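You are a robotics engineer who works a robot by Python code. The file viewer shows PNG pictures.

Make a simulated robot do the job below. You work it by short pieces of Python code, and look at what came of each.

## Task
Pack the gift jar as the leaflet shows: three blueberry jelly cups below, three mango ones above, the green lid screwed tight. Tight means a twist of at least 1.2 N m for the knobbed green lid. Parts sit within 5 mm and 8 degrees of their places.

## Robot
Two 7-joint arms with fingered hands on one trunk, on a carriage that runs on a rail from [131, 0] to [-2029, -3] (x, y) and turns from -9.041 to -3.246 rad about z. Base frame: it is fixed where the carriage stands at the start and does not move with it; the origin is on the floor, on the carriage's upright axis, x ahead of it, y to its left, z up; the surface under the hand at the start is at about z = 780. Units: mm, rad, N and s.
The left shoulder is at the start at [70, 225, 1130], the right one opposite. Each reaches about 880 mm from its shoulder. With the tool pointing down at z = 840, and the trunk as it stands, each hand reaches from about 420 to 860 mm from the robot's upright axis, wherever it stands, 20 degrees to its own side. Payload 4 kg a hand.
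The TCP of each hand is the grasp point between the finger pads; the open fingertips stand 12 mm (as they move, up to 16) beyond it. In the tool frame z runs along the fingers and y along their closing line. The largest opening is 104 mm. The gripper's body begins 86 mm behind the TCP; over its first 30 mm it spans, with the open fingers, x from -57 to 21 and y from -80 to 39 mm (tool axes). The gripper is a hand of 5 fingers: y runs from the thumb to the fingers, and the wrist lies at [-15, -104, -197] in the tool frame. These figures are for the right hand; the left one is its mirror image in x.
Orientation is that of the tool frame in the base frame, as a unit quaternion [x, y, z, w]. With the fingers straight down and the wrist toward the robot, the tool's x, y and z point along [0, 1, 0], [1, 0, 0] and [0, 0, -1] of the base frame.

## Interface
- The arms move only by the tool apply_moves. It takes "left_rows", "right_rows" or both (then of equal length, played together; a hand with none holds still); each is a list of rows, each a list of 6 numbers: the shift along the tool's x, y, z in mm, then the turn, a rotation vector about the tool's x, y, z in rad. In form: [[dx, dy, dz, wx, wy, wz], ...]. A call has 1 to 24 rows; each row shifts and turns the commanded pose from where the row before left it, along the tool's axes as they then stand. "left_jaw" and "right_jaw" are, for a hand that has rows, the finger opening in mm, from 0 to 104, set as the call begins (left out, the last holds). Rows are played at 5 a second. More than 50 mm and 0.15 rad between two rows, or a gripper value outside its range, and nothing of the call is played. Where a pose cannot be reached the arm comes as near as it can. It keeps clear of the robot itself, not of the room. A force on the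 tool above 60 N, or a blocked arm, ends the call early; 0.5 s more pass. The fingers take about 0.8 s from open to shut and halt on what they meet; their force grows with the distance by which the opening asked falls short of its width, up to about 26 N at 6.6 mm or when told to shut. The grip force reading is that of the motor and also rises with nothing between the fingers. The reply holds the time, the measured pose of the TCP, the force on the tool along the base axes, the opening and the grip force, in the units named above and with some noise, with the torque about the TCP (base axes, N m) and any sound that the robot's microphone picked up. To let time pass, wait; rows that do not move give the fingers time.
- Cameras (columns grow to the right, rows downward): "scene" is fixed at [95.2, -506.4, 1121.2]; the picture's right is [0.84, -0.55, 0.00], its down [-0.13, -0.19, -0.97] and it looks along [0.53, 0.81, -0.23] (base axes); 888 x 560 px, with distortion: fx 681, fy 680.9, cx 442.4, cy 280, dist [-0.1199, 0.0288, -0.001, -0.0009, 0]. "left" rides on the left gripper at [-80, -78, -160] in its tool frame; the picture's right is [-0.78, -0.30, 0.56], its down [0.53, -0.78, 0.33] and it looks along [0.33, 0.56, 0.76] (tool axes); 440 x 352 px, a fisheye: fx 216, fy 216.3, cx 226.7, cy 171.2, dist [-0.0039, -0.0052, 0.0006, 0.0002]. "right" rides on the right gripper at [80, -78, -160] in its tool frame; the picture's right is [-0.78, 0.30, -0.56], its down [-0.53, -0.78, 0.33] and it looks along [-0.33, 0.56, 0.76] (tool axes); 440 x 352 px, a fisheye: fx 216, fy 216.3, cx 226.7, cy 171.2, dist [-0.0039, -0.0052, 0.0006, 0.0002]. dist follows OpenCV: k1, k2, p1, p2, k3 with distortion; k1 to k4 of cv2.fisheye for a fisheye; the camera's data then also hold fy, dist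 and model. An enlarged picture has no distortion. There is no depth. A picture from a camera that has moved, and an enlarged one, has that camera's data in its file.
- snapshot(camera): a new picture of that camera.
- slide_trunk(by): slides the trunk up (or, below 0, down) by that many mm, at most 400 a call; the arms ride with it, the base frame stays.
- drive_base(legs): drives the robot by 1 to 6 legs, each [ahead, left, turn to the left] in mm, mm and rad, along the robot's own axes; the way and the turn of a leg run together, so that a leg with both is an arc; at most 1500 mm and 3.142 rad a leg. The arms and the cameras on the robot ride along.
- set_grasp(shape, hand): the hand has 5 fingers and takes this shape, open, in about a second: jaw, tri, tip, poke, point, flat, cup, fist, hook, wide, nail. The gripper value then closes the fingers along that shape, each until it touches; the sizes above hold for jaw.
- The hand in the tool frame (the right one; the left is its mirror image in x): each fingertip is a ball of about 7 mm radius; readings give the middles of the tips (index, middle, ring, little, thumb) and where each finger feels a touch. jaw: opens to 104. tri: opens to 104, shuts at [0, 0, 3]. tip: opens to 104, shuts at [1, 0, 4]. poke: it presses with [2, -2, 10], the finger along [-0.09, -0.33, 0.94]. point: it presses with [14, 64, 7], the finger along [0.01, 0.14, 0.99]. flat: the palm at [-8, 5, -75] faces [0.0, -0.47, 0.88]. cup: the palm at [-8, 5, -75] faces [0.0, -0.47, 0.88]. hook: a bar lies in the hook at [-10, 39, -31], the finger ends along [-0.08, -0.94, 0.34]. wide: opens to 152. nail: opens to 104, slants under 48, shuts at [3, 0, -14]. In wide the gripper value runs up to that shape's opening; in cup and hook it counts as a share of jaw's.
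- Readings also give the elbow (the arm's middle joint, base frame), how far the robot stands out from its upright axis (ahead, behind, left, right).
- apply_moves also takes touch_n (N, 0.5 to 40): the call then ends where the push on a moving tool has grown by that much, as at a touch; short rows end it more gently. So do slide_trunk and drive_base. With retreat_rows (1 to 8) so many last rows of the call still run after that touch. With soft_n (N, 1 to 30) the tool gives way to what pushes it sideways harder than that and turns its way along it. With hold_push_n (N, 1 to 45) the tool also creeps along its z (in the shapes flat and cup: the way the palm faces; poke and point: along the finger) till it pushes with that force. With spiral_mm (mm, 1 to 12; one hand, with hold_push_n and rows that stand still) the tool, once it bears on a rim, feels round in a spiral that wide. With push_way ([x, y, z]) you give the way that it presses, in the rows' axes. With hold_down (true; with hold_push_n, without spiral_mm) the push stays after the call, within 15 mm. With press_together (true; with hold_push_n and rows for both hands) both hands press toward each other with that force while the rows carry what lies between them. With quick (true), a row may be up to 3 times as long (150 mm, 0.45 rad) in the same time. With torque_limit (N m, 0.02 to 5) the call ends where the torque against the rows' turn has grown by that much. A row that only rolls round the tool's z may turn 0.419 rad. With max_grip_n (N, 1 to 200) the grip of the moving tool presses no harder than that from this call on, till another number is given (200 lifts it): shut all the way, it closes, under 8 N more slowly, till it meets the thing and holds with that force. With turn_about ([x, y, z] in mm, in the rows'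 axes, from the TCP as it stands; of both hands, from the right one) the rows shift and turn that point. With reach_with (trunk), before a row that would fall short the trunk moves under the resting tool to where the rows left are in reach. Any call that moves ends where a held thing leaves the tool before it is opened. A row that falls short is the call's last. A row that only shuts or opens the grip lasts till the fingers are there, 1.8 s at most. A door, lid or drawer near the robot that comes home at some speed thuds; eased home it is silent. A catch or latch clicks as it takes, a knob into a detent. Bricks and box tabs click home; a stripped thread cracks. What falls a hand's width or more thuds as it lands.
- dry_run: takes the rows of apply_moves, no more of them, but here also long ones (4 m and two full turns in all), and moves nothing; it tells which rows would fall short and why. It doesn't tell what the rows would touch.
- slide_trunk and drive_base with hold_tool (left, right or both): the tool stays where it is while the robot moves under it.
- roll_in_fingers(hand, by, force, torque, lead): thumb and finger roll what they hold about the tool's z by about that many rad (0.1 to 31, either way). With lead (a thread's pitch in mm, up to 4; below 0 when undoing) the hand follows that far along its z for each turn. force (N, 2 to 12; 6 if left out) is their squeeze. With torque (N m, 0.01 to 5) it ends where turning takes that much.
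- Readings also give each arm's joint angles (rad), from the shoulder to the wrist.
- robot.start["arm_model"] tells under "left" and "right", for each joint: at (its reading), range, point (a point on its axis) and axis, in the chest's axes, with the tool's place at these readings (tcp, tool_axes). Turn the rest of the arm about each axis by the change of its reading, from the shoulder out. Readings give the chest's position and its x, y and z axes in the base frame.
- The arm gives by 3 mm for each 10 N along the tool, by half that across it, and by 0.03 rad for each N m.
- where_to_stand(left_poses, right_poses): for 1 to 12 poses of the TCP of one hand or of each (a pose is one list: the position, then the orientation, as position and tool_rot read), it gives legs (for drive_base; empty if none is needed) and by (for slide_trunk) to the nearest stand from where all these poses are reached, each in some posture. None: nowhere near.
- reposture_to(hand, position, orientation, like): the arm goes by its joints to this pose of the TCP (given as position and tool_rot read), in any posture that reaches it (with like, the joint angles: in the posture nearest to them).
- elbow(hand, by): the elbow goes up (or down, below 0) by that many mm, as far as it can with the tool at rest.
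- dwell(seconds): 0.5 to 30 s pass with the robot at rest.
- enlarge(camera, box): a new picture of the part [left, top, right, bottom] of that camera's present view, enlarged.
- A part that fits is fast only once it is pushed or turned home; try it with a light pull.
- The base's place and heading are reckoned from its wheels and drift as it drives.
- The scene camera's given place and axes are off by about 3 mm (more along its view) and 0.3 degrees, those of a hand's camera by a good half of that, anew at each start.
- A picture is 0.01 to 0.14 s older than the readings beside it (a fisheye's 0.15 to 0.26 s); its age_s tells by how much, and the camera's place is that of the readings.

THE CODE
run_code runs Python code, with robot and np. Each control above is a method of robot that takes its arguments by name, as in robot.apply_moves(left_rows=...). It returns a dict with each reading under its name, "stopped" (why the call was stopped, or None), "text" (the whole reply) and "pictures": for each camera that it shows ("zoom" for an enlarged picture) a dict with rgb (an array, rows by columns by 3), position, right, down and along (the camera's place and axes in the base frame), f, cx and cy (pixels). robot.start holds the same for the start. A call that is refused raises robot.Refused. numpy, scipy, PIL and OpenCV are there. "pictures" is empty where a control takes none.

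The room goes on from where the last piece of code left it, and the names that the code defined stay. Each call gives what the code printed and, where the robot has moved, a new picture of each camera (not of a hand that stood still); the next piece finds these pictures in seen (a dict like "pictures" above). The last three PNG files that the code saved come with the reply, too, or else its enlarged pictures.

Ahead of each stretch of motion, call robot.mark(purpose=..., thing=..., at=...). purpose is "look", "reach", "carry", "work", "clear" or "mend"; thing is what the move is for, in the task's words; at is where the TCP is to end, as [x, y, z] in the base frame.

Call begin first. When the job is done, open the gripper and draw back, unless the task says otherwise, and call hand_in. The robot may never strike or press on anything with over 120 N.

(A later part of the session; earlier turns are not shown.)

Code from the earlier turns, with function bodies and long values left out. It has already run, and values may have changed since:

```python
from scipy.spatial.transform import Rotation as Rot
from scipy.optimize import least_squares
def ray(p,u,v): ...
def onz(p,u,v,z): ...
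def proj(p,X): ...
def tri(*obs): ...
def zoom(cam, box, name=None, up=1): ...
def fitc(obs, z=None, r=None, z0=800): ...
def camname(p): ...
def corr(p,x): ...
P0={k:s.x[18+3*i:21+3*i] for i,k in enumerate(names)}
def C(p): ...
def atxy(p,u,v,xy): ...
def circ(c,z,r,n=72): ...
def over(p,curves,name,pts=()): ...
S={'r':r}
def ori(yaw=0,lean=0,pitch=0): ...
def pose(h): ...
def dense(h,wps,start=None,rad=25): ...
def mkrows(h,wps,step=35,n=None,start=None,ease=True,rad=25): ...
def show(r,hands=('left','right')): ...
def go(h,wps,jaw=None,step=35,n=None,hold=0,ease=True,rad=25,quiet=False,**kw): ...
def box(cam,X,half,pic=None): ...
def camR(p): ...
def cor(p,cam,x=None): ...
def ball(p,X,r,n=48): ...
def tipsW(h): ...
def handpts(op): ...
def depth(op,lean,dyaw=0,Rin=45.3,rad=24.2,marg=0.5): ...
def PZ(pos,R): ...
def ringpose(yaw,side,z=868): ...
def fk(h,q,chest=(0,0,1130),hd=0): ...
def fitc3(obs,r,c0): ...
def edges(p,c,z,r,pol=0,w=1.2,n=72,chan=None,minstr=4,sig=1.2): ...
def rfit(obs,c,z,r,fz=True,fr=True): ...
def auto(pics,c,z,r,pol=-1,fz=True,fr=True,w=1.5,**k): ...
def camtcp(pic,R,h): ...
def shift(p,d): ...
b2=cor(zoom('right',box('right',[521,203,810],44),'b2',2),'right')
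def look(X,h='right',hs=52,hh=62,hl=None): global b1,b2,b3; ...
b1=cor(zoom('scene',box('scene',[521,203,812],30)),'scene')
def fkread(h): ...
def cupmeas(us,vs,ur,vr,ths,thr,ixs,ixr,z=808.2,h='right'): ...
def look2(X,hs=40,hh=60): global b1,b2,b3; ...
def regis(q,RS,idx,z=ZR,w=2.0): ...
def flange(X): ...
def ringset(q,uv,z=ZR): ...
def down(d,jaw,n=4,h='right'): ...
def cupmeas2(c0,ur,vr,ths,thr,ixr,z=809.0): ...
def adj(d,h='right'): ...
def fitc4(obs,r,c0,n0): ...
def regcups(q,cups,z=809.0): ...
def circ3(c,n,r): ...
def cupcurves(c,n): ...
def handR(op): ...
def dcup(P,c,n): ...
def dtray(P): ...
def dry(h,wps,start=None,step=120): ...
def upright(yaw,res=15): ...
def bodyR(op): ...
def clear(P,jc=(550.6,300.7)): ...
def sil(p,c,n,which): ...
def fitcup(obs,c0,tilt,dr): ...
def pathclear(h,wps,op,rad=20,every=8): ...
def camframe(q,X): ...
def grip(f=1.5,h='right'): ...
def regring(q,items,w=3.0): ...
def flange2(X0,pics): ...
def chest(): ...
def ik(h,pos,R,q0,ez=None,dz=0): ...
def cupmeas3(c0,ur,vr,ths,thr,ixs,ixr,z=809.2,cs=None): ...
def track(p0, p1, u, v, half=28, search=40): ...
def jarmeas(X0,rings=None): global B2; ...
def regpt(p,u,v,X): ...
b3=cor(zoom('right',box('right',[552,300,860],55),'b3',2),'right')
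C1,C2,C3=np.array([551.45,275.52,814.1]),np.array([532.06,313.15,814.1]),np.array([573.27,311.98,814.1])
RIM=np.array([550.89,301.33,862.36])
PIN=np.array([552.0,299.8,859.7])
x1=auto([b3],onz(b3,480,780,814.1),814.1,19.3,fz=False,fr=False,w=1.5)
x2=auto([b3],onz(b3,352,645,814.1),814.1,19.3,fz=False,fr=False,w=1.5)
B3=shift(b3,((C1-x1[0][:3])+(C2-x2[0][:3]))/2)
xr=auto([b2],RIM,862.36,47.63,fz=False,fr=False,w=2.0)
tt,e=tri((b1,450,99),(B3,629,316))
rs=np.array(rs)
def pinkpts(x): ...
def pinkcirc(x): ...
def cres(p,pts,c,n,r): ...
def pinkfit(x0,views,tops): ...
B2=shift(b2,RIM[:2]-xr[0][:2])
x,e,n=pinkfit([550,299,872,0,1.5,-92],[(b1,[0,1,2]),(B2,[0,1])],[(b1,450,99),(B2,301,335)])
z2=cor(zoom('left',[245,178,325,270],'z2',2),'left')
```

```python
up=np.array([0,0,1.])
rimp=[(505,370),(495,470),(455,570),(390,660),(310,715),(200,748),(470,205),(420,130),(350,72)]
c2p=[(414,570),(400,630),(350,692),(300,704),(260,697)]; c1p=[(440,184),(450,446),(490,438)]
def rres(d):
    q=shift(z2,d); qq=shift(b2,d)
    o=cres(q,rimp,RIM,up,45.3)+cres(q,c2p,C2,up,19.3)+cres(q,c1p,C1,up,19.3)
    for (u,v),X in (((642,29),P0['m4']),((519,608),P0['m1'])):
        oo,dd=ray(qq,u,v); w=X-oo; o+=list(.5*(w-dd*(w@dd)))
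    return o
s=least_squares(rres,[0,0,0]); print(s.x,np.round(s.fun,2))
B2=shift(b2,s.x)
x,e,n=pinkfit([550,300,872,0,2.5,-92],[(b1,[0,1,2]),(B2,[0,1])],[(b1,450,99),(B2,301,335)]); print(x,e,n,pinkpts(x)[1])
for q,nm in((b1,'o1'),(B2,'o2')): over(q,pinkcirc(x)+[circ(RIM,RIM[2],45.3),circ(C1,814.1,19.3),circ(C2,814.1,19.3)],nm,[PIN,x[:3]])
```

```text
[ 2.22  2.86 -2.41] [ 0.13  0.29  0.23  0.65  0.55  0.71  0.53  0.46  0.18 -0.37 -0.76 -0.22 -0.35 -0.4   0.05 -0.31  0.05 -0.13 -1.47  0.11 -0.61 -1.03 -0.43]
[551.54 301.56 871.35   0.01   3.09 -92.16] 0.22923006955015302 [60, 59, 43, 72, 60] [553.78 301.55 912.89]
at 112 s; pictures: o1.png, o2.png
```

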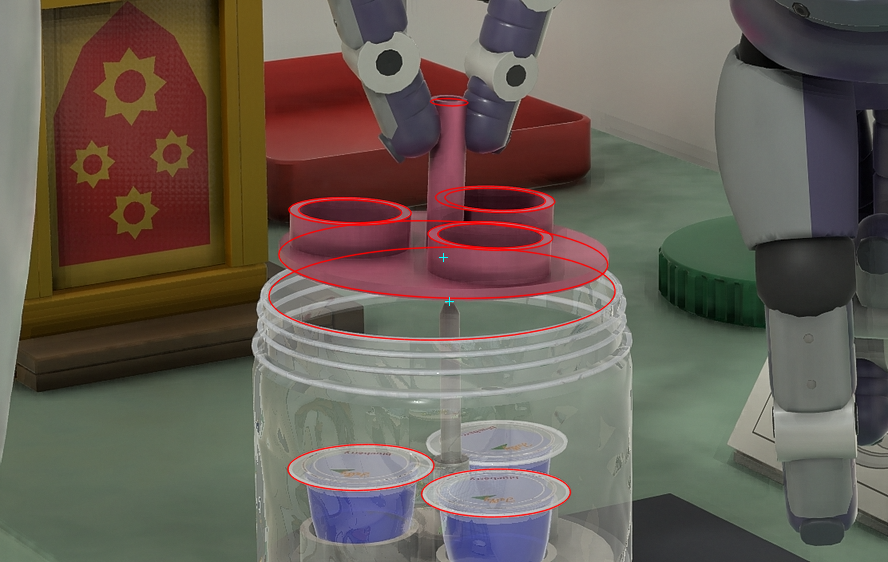

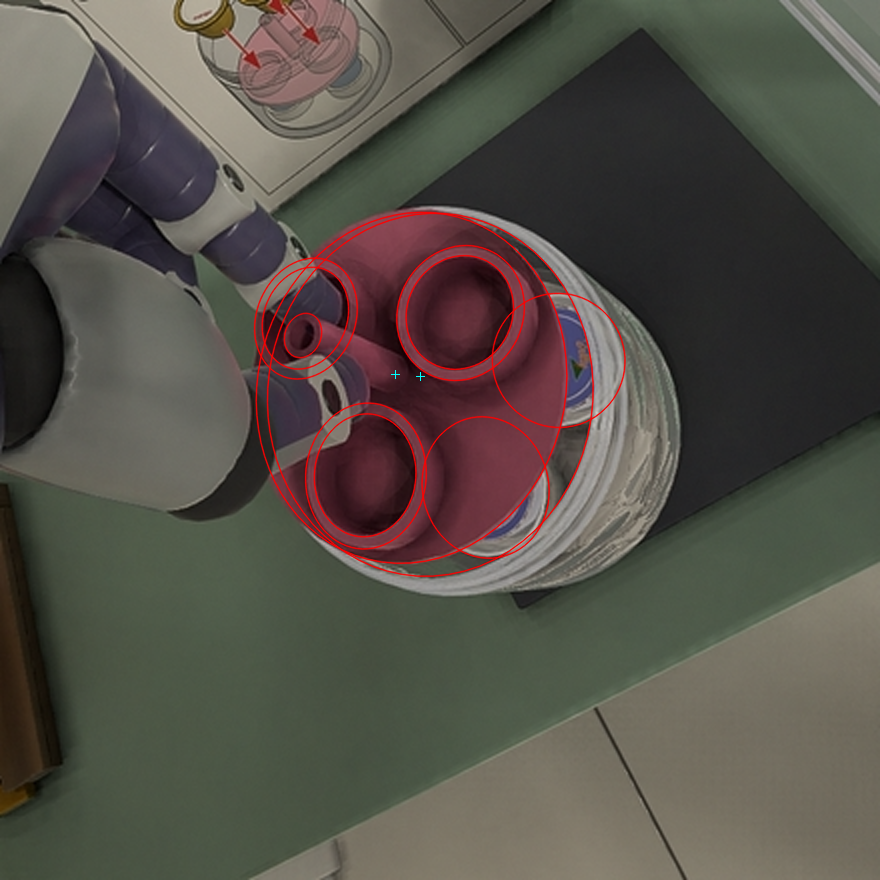

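```python
p,R=pose('left'); Rc=Rot.from_euler('y',-3.1,degrees=True)
w=p+s.x-x[:3]
pt=p+(np.array([551.8,300.2,864.5])-x[:3])+(Rc.apply(w)-w); print(pt-p)
r=go('left',[(pt,Rc*R)],n=3,hold=3)
look([552,300,865],h='left',hs=52,hh=62)
z2=cor(zoom('left',[245,178,325,270],'z2',2),'left')
```

```text
[-1.82 -1.36 -6.71]
t 113.3 stopped None
left [551.7, 298.0, 904.4] [0.735, 0.678, 0.016, 0.017] F [0.1, -0.7, 0.1] M [-0.02, 0.04, -0.02] gap 0.3 grip 4.0
   tips [-1.9, 7.1, 4.7] [0.2, -13.1, 3.8] q [0.518, 0.709, -0.4, 2.271, 0.73, -1.625, 0.485] elbow [229.6, 478.0, 912.3]
   left_mean force [0.18, -0.34, -0.3]
   left_touch [[-0.8, 1.9, 5.4], None, None, None, [-0.1, -7.3, 2.8]]
   right_mean force [-0.19, -0.41, 0.07]
   left joints allow a turn about the tool's z of [3.84, -0.698]
at 113 s; pictures: scene, left, b1.png, b2.png, z2.png
```

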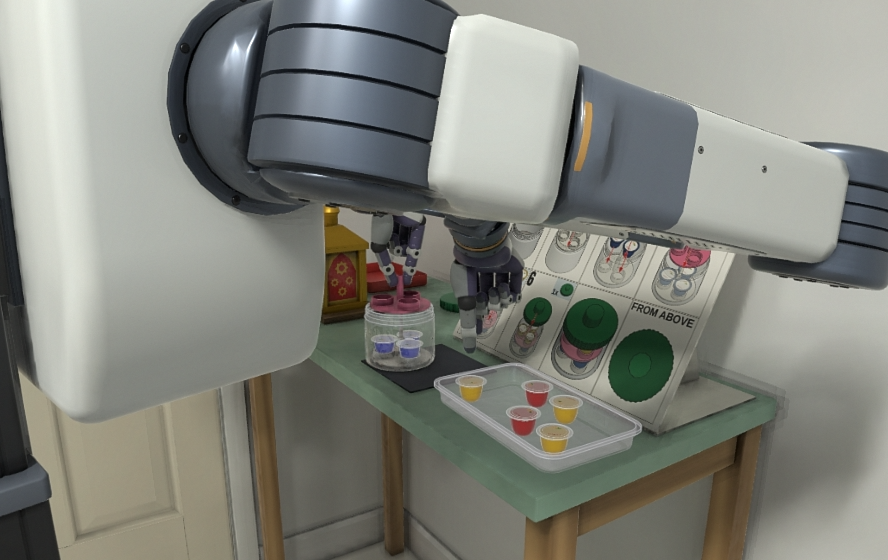

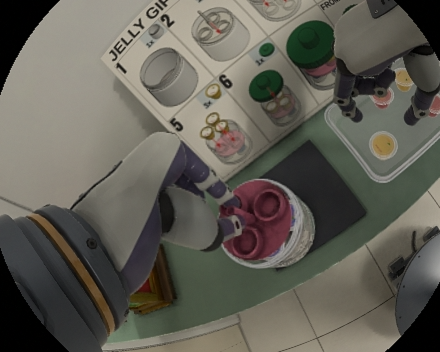

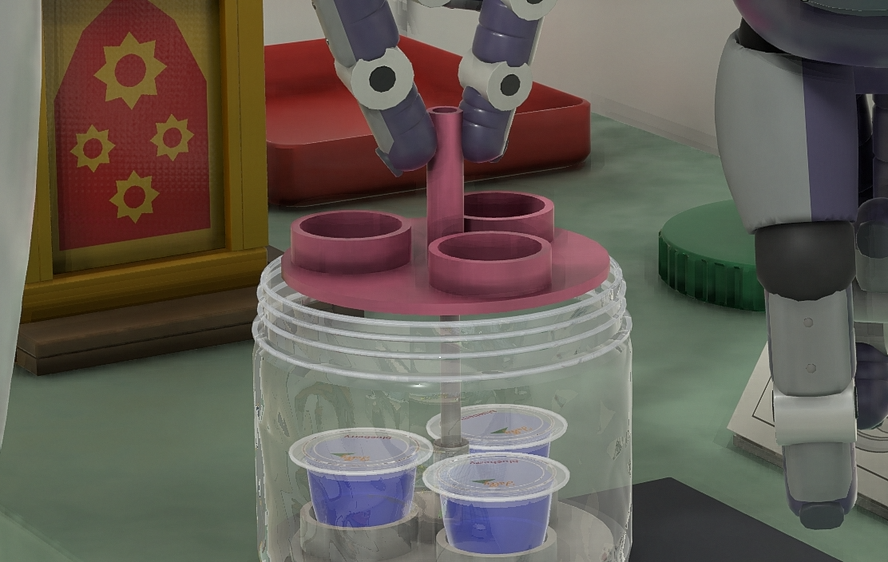

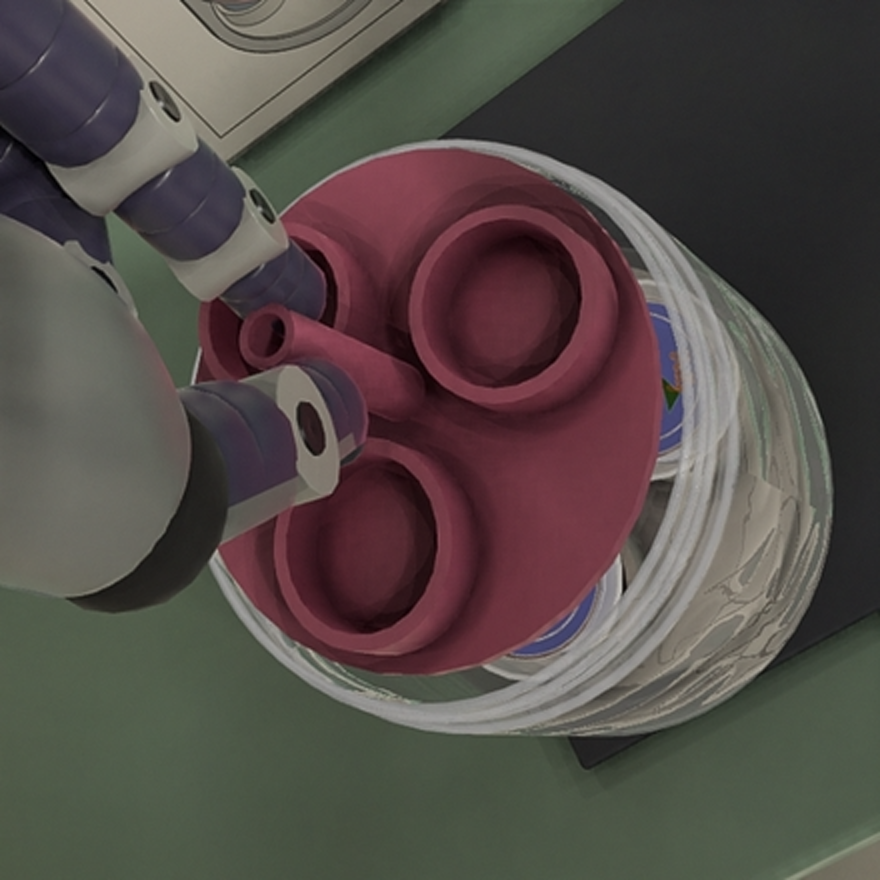

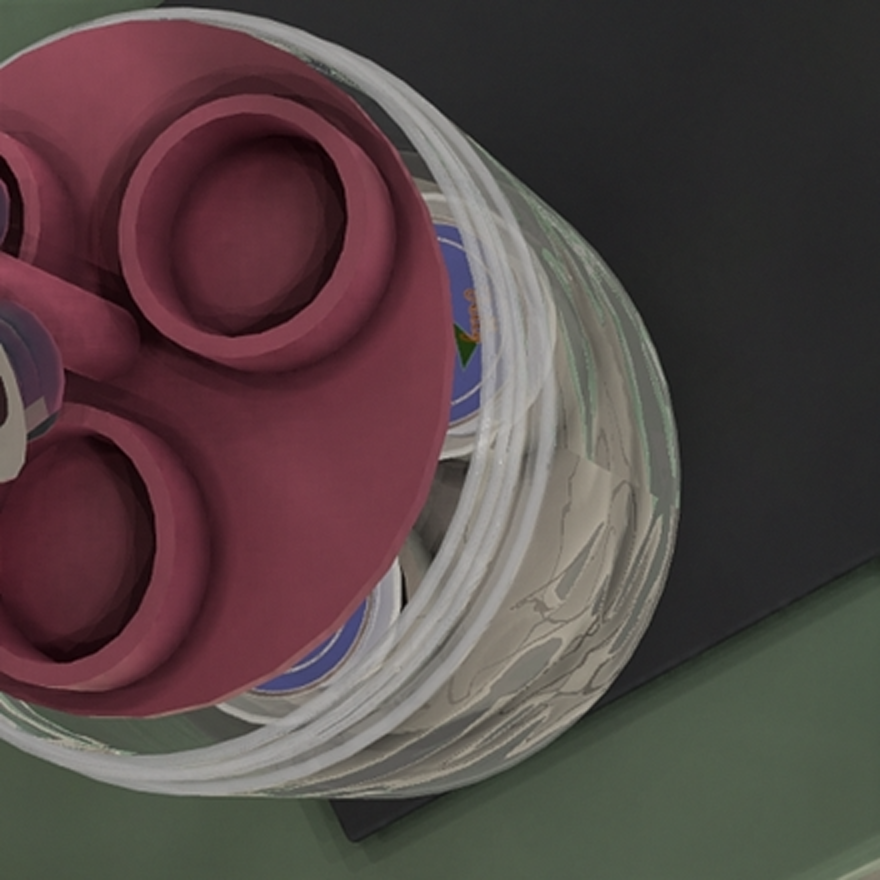

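```python
rimp=[(481,360),(473,470),(430,575),(365,662),(290,718),(180,752),(447,205),(400,130),(335,75)]
c2p=[(401,590),(398,610),(265,722),(235,714)]; c1p=[(436,193),(445,459),(470,456)]
def rres(d):
    q=shift(z2,d); qq=shift(b2,d)
    o=cres(q,rimp,RIM,up,45.6)+cres(q,c2p,C2,up,19.3)+cres(q,c1p,C1,up,19.3)+cres(qq,[(420,141),(350,160),(320,178)],RIM,up,47.65)
    for (u,v),X in (((356,840),P0['m1']),):
        oo,dd=ray(q,u,v); w=X-oo; o+=list(.4*(w-dd*(w@dd)))
    return o
s=least_squares(rres,[0,0,0]); print(s.x,np.round(s.fun,2))
B2=shift(b2,s.x)
x,e,n=pinkfit([551.8,300.2,864.5,0,0,-92],[(b1,[0,1,2]),(B2,[0,1])],[(b1,445,110),(B2,266,337)]); print(x,e,n,pinkpts(x)[1])
for q,nm in((b1,'o1'),(B2,'o2')): over(q,pinkcirc(x)+[circ(RIM,RIM[2],45.6),circ(RIM,RIM[2],47.65),circ(C1,814.1,19.3),circ(C2,814.1,19.3)],nm,[PIN,x[:3]])
```

```text
[ 1.82  1.31 -1.65] [ 0.    0.55  0.49  0.64  0.59  0.2  -0.08 -0.19 -0.71 -0.27 -0.5  -0.72 -0.63  0.04 -0.38  0.04 -0.15  0.43  0.3  -0.29 -0.4  -0.19]
[551.67 300.75 864.43   0.06   0.42 -92.09] 0.22128141668183499 [72, 72, 53, 72, 62] [551.97 300.71 906.03]
at 113 s; pictures: o1.png, o2.png
```

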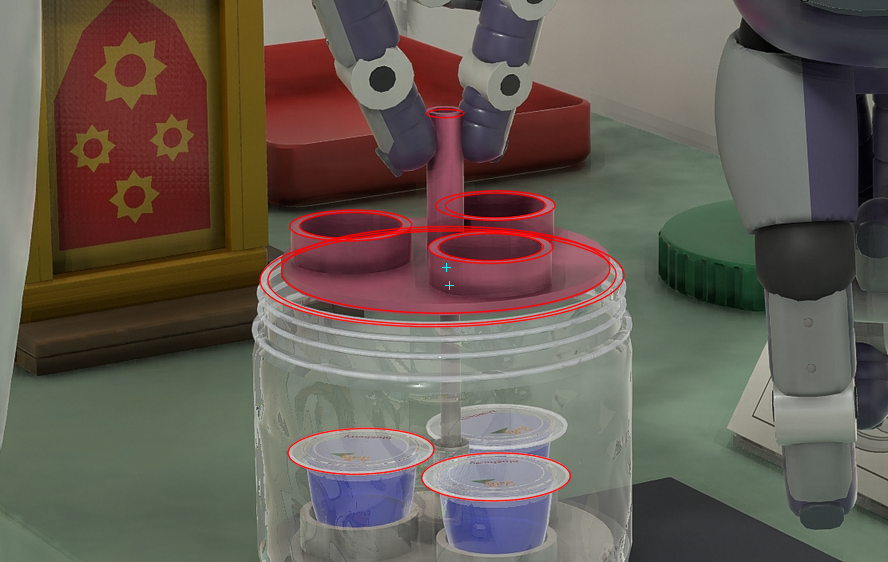

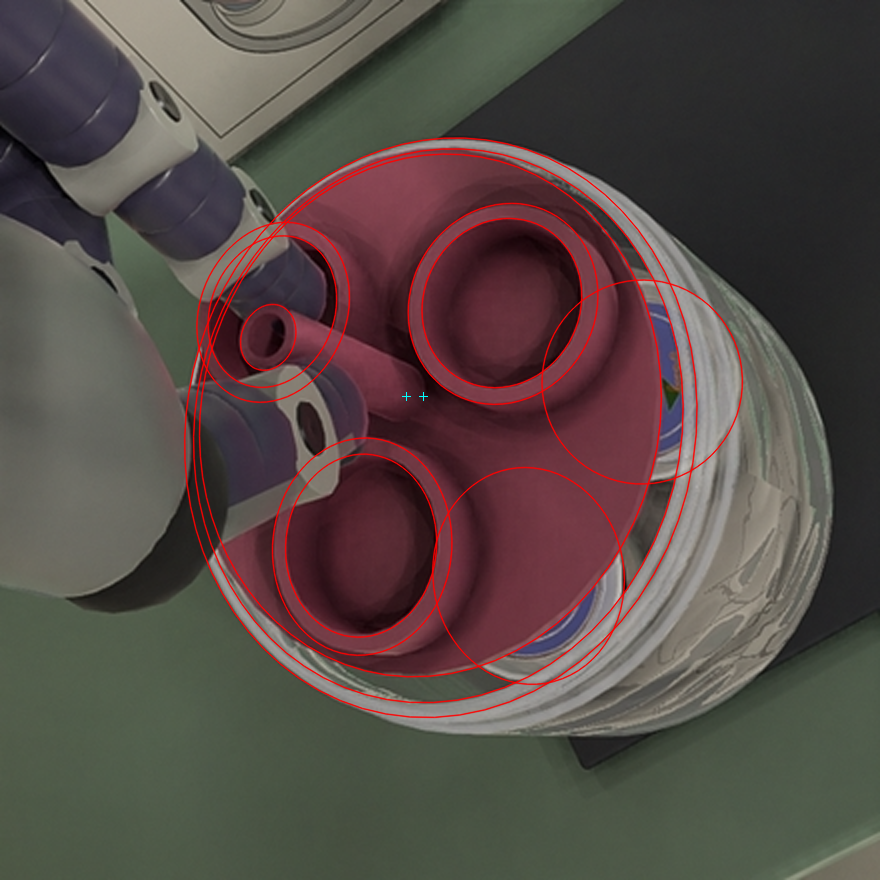

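```python
p,R=pose('left')
ds=[[.25,-.75,-1.5],[0,0,-2.5],[0,0,-2.5],[0,0,-2.5],[0,0,-3]]+[[0,0,-5]]*6+[[0,0,-3],[0,0,-2],[0,0,-1.0]]
print(np.sum(ds,0))
rows=[[float(v) for v in R.inv().apply(d)]+[0,0,0] for d in ds]+[[0.]*6]*3
r=robot.apply_moves(left_rows=rows,touch_n=2.0); S['r']=r; show(r,('left',))
look([552,300,840],h='left',hs=52,hh=62)
b3=cor(zoom('right',box('right',[552,300,850],55),'b3',2),'right')
```

```text
[  0.25  -0.75 -48.  ]
t 116.9 stopped None
left [551.5, 297.7, 857.0] [0.735, 0.678, 0.016, 0.017] F [-0.3, -0.2, 1.0] M [-0.02, 0.02, -0.01] gap 1.7 grip 4.4
   tips [-1.3, 6.9, 4.7] [0.0, -12.4, 3.2] q [0.4, 0.717, -0.431, 2.238, 0.639, -1.492, 0.463] elbow [205.1, 477.1, 895.3]
   left_mean force [0.07, 0.26, 0.88]
   left_touch [[-0.4, 2.8, 3.9], None, None, None, [-1.1, -6.5, 3.0]]
   right_mean force [-0.12, 0.27, -0.34]
   left joints allow a turn about the tool's z of [3.84, -0.873]
at 117 s; pictures: scene, left, b1.png, b2.png, b3.png
```

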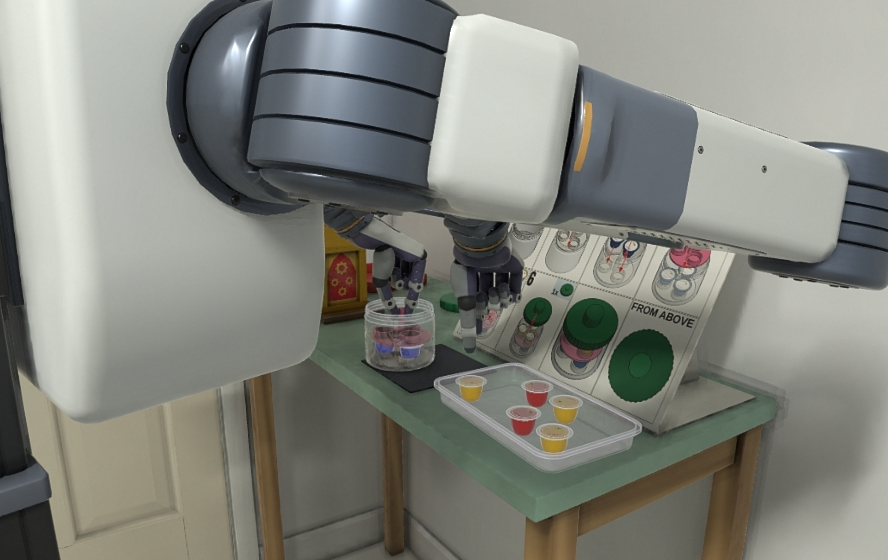

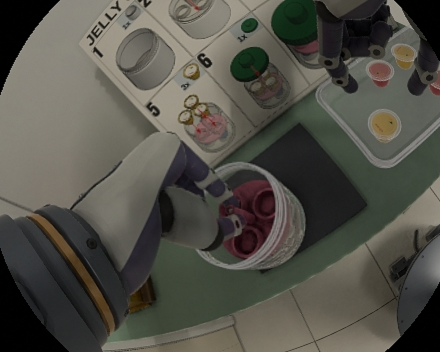

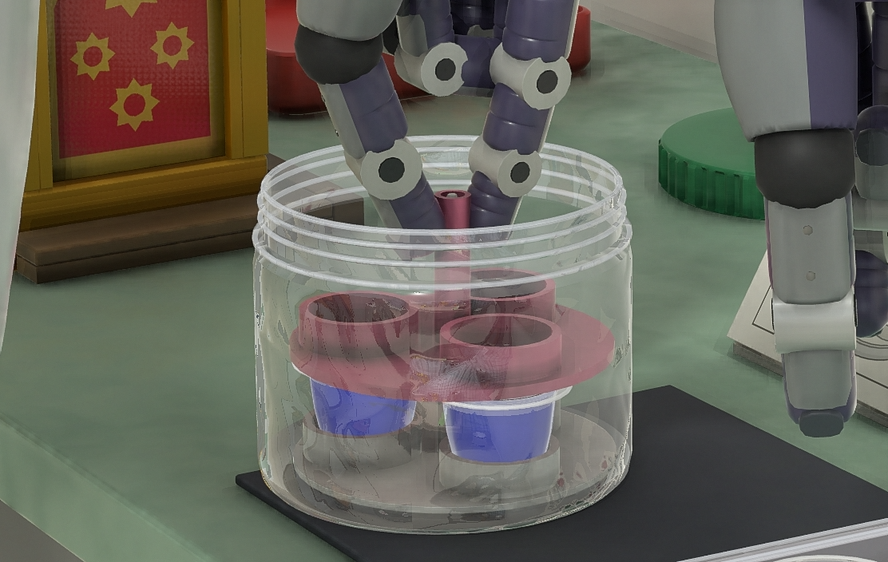

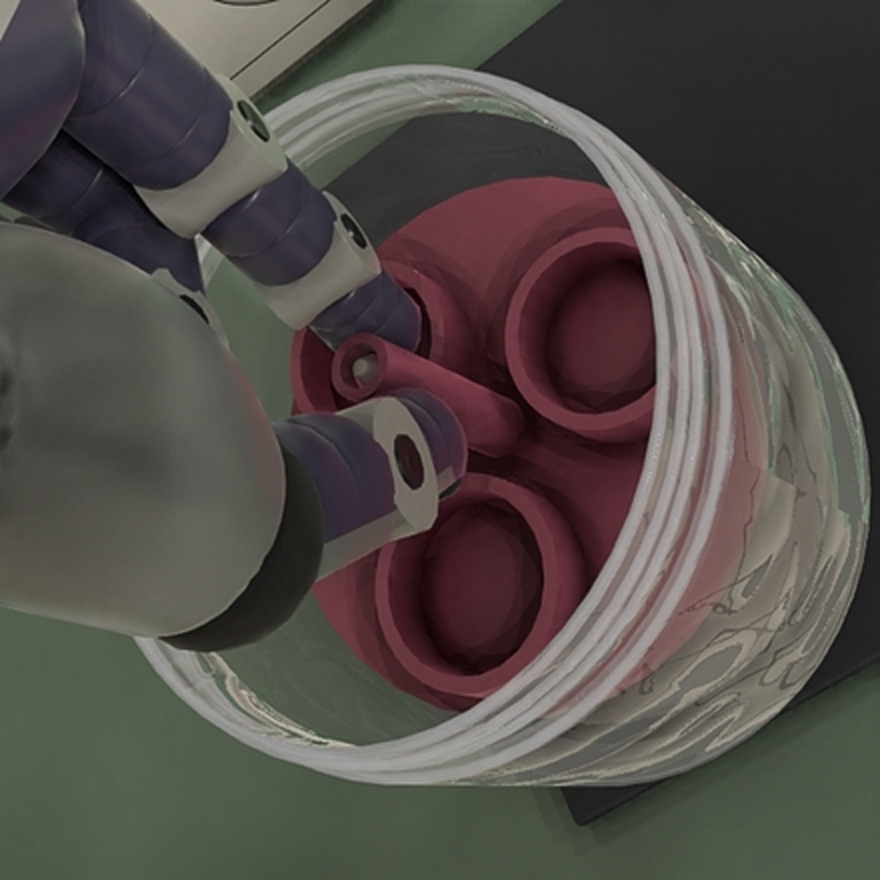

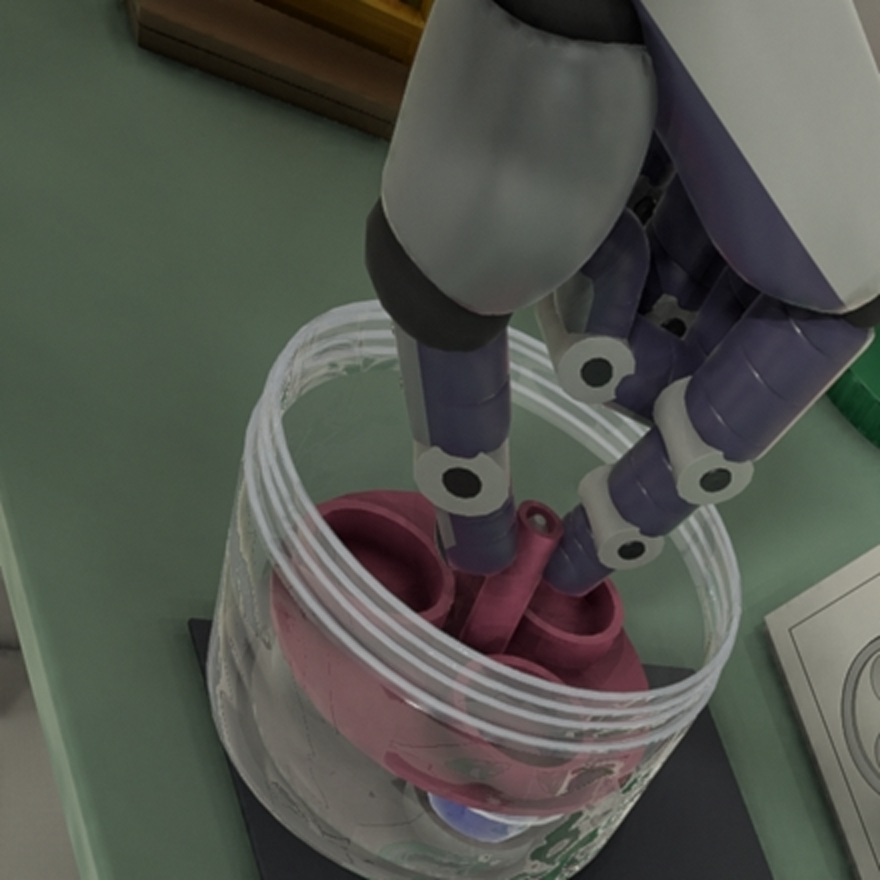

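```python
Y1=np.array([549.6,124.6,809.2])
look(Y1,h='right',hs=45,hh=55)
b3=cor(zoom('left',box('left',Y1+[10,0,0],55),'b3',2),'left')
```

```text
at 117 s; pictures: b1.png, b2.png, b3.png
```

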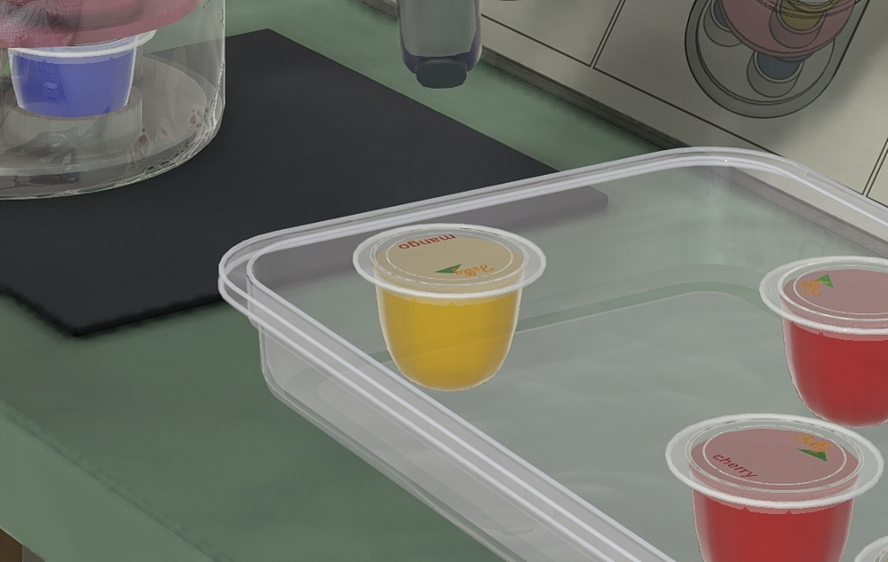

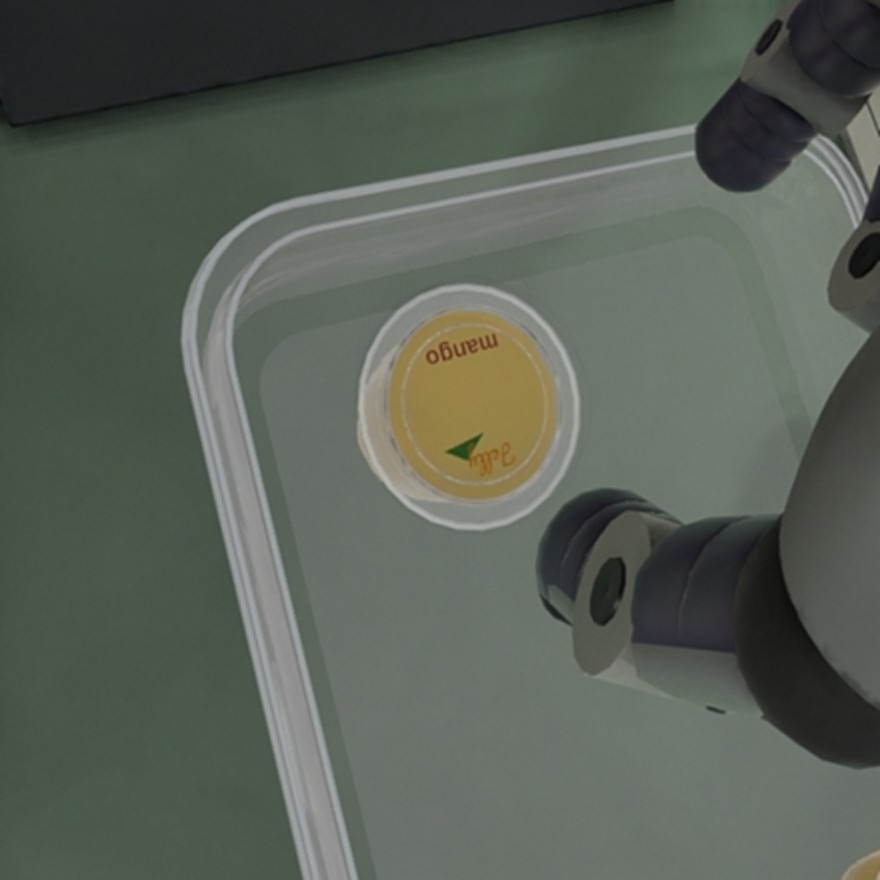

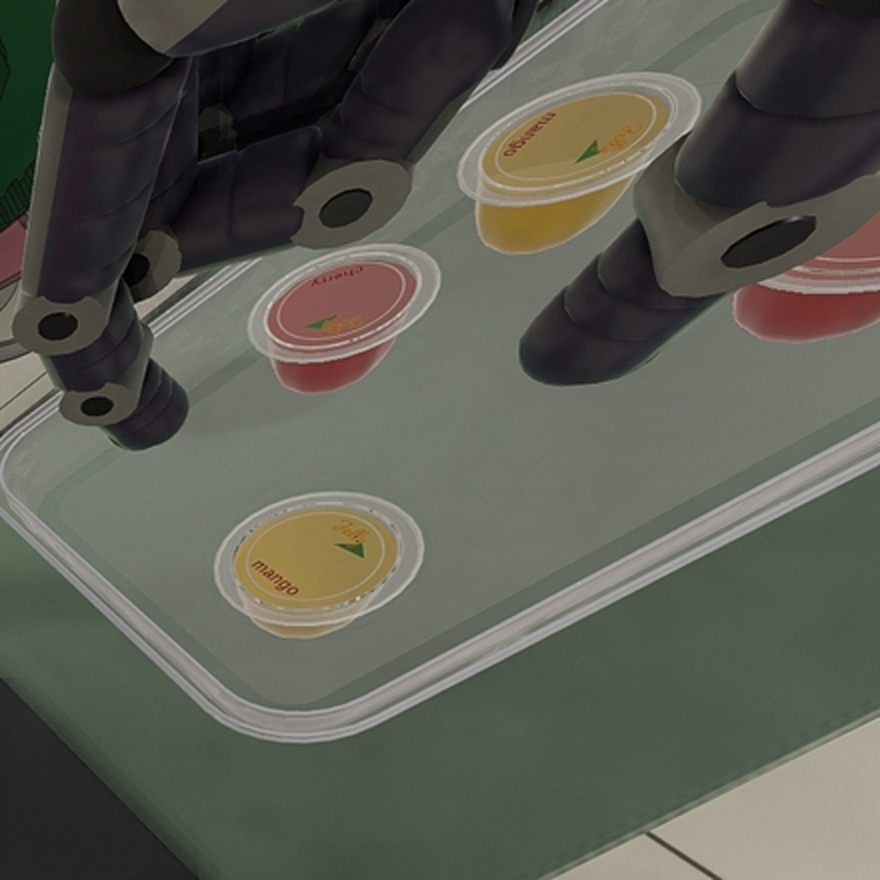

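```python
cs=auto([b1],Y1,809.2,19.45,fz=False,fr=False,w=1.5)[0]
cr=auto([b2],onz(b2,468,406,809.2),809.2,19.1,fz=False,w=2)[0]
cl=auto([b3],onz(b3,320,558,809.2),809.2,19.1,fz=False,w=2)[0]
print(cs,cr,cl)
B2=shift(b2,cs[:2]-cr[:2]); B3=shift(b3,cs[:2]-cl[:2])
wall=np.array([onz(B2,u,v,806) for u,v in [(690,155),(560,182),(420,210),(310,232),(260,262),(235,310),(240,400),(280,570),(320,730),(355,870)]]); print(wall[:,:2]-cs[:2])
W=np.concatenate([np.linspace(a,b,20) for a,b in zip(wall[:-1],wall[1:])])[:,:2]
for yaw in range(0,95,5):
    d=np.array([np.cos(np.radians(yaw)),np.sin(np.radians(yaw))])
    print(yaw,[round(float(np.linalg.norm(W-(cs[:2]+sg*30.5*d),axis=1).min()-7.3),1) for sg in(1,-1)])
th,e1=tri((b1,440,42),(B2,600,552),(B3,566,343)); ix,e2=tri((B2,745,142),(B3,150,410)); print(th,e1,ix,e2,(th+ix)/2,pose('right')[0])
```

```text
[549.4  124.08 809.2   19.45] [547.57 125.38 809.2   19.1 ] [549.69 123.91 809.2   19.19]
[[ 60.53  29.22]
 [ 31.12  30.82]
 [  3.54  32.49]
 [-15.7   33.66]
 [-24.77  31.17]
 [-30.59  25.17]
 [-33.78  12.25]
 [-35.39 -12.47]
 [-36.52 -34.8 ]
 [-37.47 -53.55]]
0 [23.5, -3.2]
5 [20.9, -2.9]
10 [18.2, -2.4]
15 [15.7, -1.7]
20 [13.2, -0.7]
25 [10.8, 0.5]
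30 [8.5, 1.8]
35 [6.4, 3.3]
40 [4.4, 5.1]
45 [2.5, 7.0]
50 [0.9, 9.0]
55 [-0.6, 11.2]
60 [-1.9, 13.5]
65 [-3.0, 15.9]
70 [-3.9, 18.4]
75 [-4.5, 21.0]
80 [-4.9, 23.6]
85 [-5.1, 26.3]
90 [-5.1, 29.0]
[531.5  102.47 863.77] [0.38, 0.87, 0.84] [572.35 144.42 866.95] [0.02, 0.02] [551.93 123.45 865.36] [549.5 124.2 869.8]
at 117 s; pictures: none, as the robot has not moved
```

```python
midY=(th+ix)/2; csY=cs.copy()
p,R=pose('left')
wl=[([p[0],p[1],905],R),([620,370,935],ori(4,0,0)),([700,440,930],ori(10,0,0))]
t=dry('left',wl); print(pathclear('left',wl,28))
robot.mark(purpose='clear',thing='pink carrier',at=[700,440,930])
rows=[[0.]*6]*3+mkrows('left',wl,step=30,rad=15)+[[0.]*6]
r=robot.apply_moves(left_rows=rows,left_jaw=28); S['r']=r; show(r,('left',))
look([552,300,840],h='right',hs=52,hh=50)
```

```text
3 rows: every row is in reach
left 
{'jar': (0.0, 0.0), 'table': (62.2, 0.0), 'tray': (134.1, 0.0), 'leaflet': (99.0, 0.0)}
t 120.8 stopped None
left [700.5, 442.1, 930.3] [0.643, 0.766, -0.001, 0.002] F [0.6, 0.5, 0.2] M [-0.02, 0.01, 0.02] gap 27.4 grip 0.0
   tips [0.2, 21.5, 4.7] [-0.1, -22.4, 3.0] q [0.887, 0.606, -0.435, 1.553, 0.686, -1.524, 0.293] elbow [323.0, 470.6, 965.1]
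   left joints allow a turn about the tool's z of [1.745, -2.443]
at 121 s; pictures: scene, left, b1.png, b2.png
```

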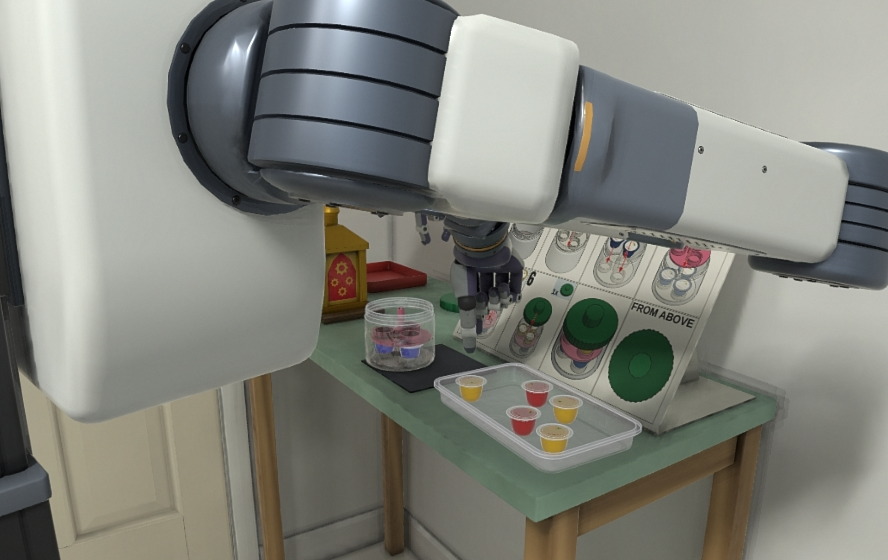

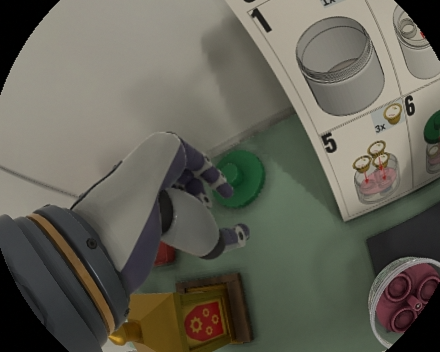

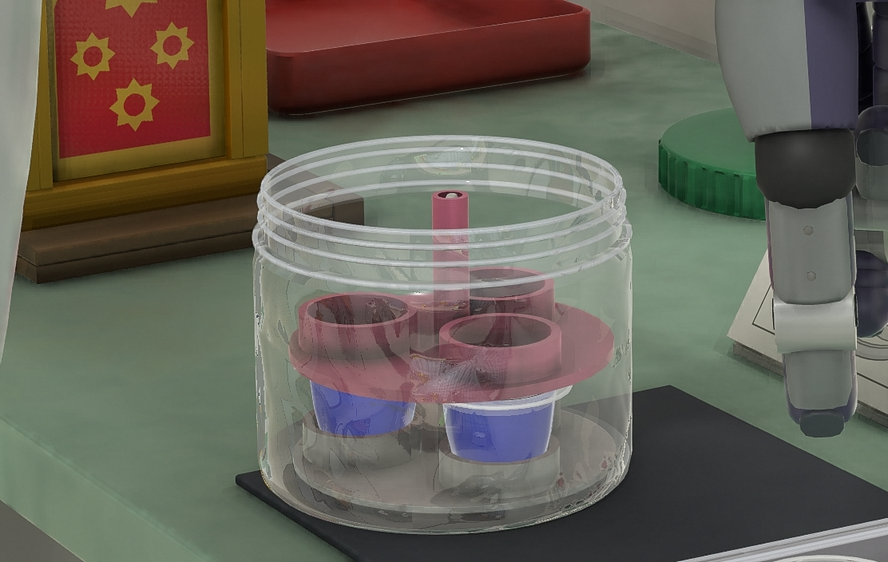

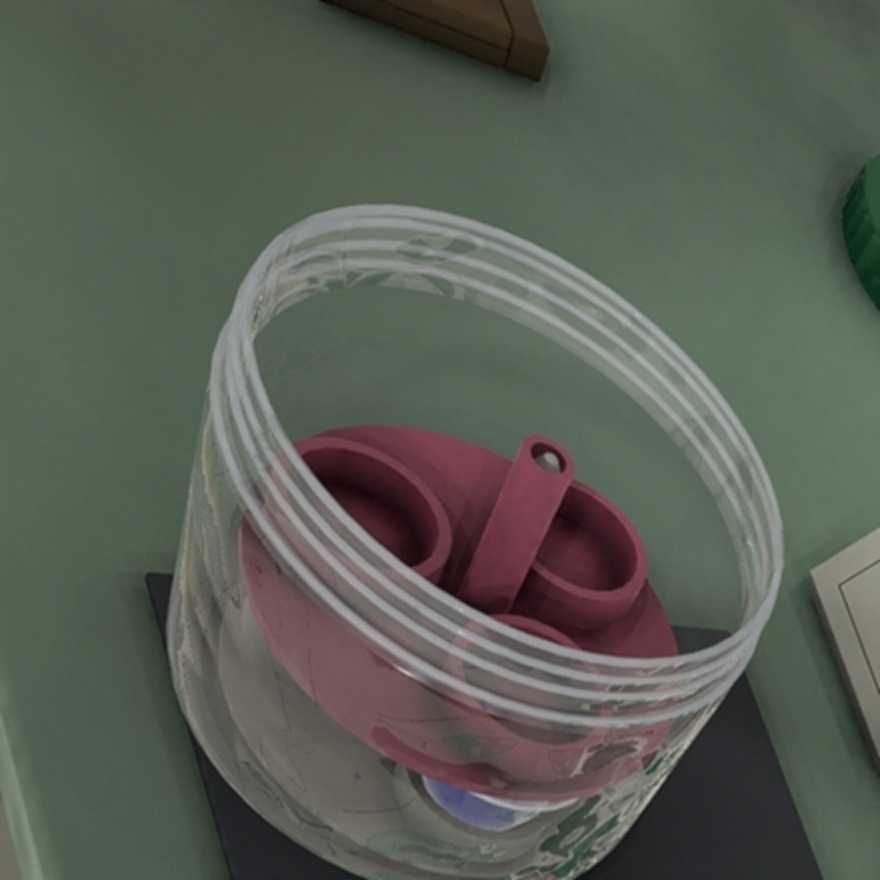

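```python
b3=cor(zoom('left',[355,250,440,352],'b3',2),'left')
rim=auto([b1],RIM,862.36,47.63,fz=False,fr=False,w=1.5); print(rim)
x,e,n=pinkfit([552.5,300,817.5,0,0,-92],[(b1,[0,1,2])],[(b1,450,195)]); print(x,e,n,pinkpts(x)[1])
zz=cor(zoom('scene',box('scene',[552,300,822],28),'zz'),'scene')
over(b1,pinkcirc(x)+[circ(RIM,RIM[2],47.65)],'o1',[x[:3]])
```

```text
(array([551.17, 302.29, 862.36,  47.63]), 0.16, 73)
[555.18 305.03 814.94  -0.1    0.12 -89.1 ] 0.2647049136549822 [72, 72, 48] [555.27 305.1  856.54]
at 121 s; pictures: b3.png, zz.png, o1.png
```

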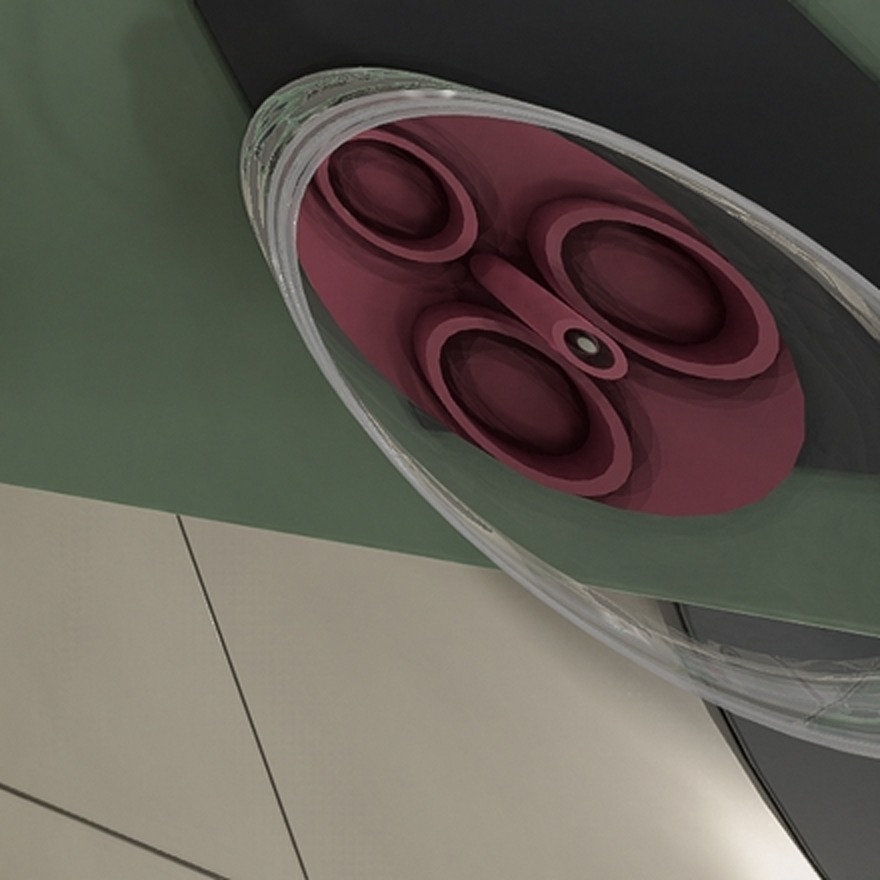

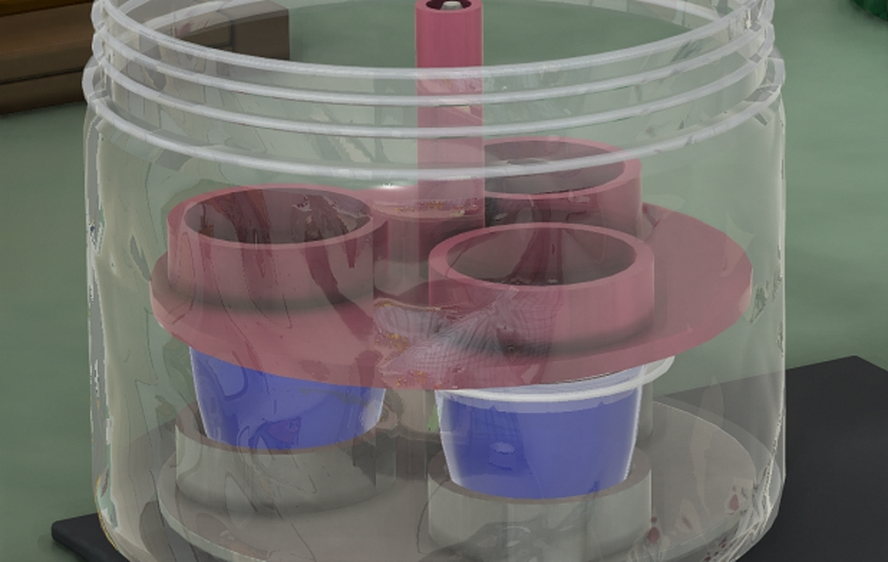

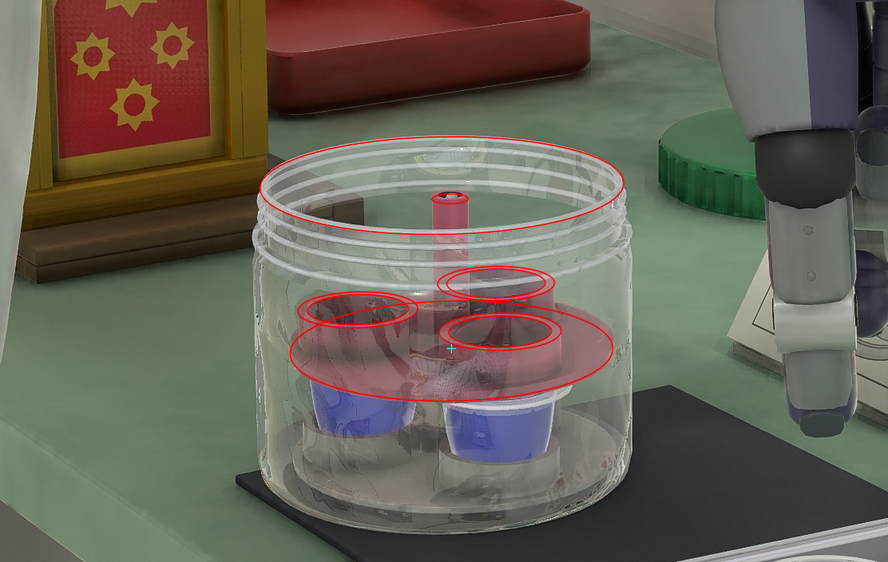

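```python
p,R=pose('right')
pt=p+(csY[:3]+[0.25,0.2,0.3]-midY); print(pt)
robot.mark(purpose='reach',thing='first mango jelly cup',at=[float(v) for v in pt])
r=go('right',[(pt+[0,0,22],ori(38,0,-1.5)),(pt,ori(38,0,-1.5))],step=14,hold=3,rad=8)
look(csY[:3],h='right',hs=36,hh=45)
```

```text
[547.33 125.13 813.84]
t 122.6 stopped None
right [547.3, 125.3, 813.8] [0.437, 0.899, 0.012, 0.005] F [-0.5, -0.4, -0.9] M [-0.02, 0.02, 0.02] gap 44.4 grip 0.1
   tips [0.6, 29.9, 3.9] [-0.7, -30.9, 2.7] q [1.222, 0.463, -1.639, 2.126, -2.601, 1.354, -1.81] elbow [562.5, -263.6, 1022.4]
   left_mean force [-0.06, 0.19, -0.03]
   right_mean force [0.29, 0.45, -0.07]
   right joints allow a turn about the tool's z of [5.236, -0.873]
at 123 s; pictures: scene, right, b1.png, b2.png
```

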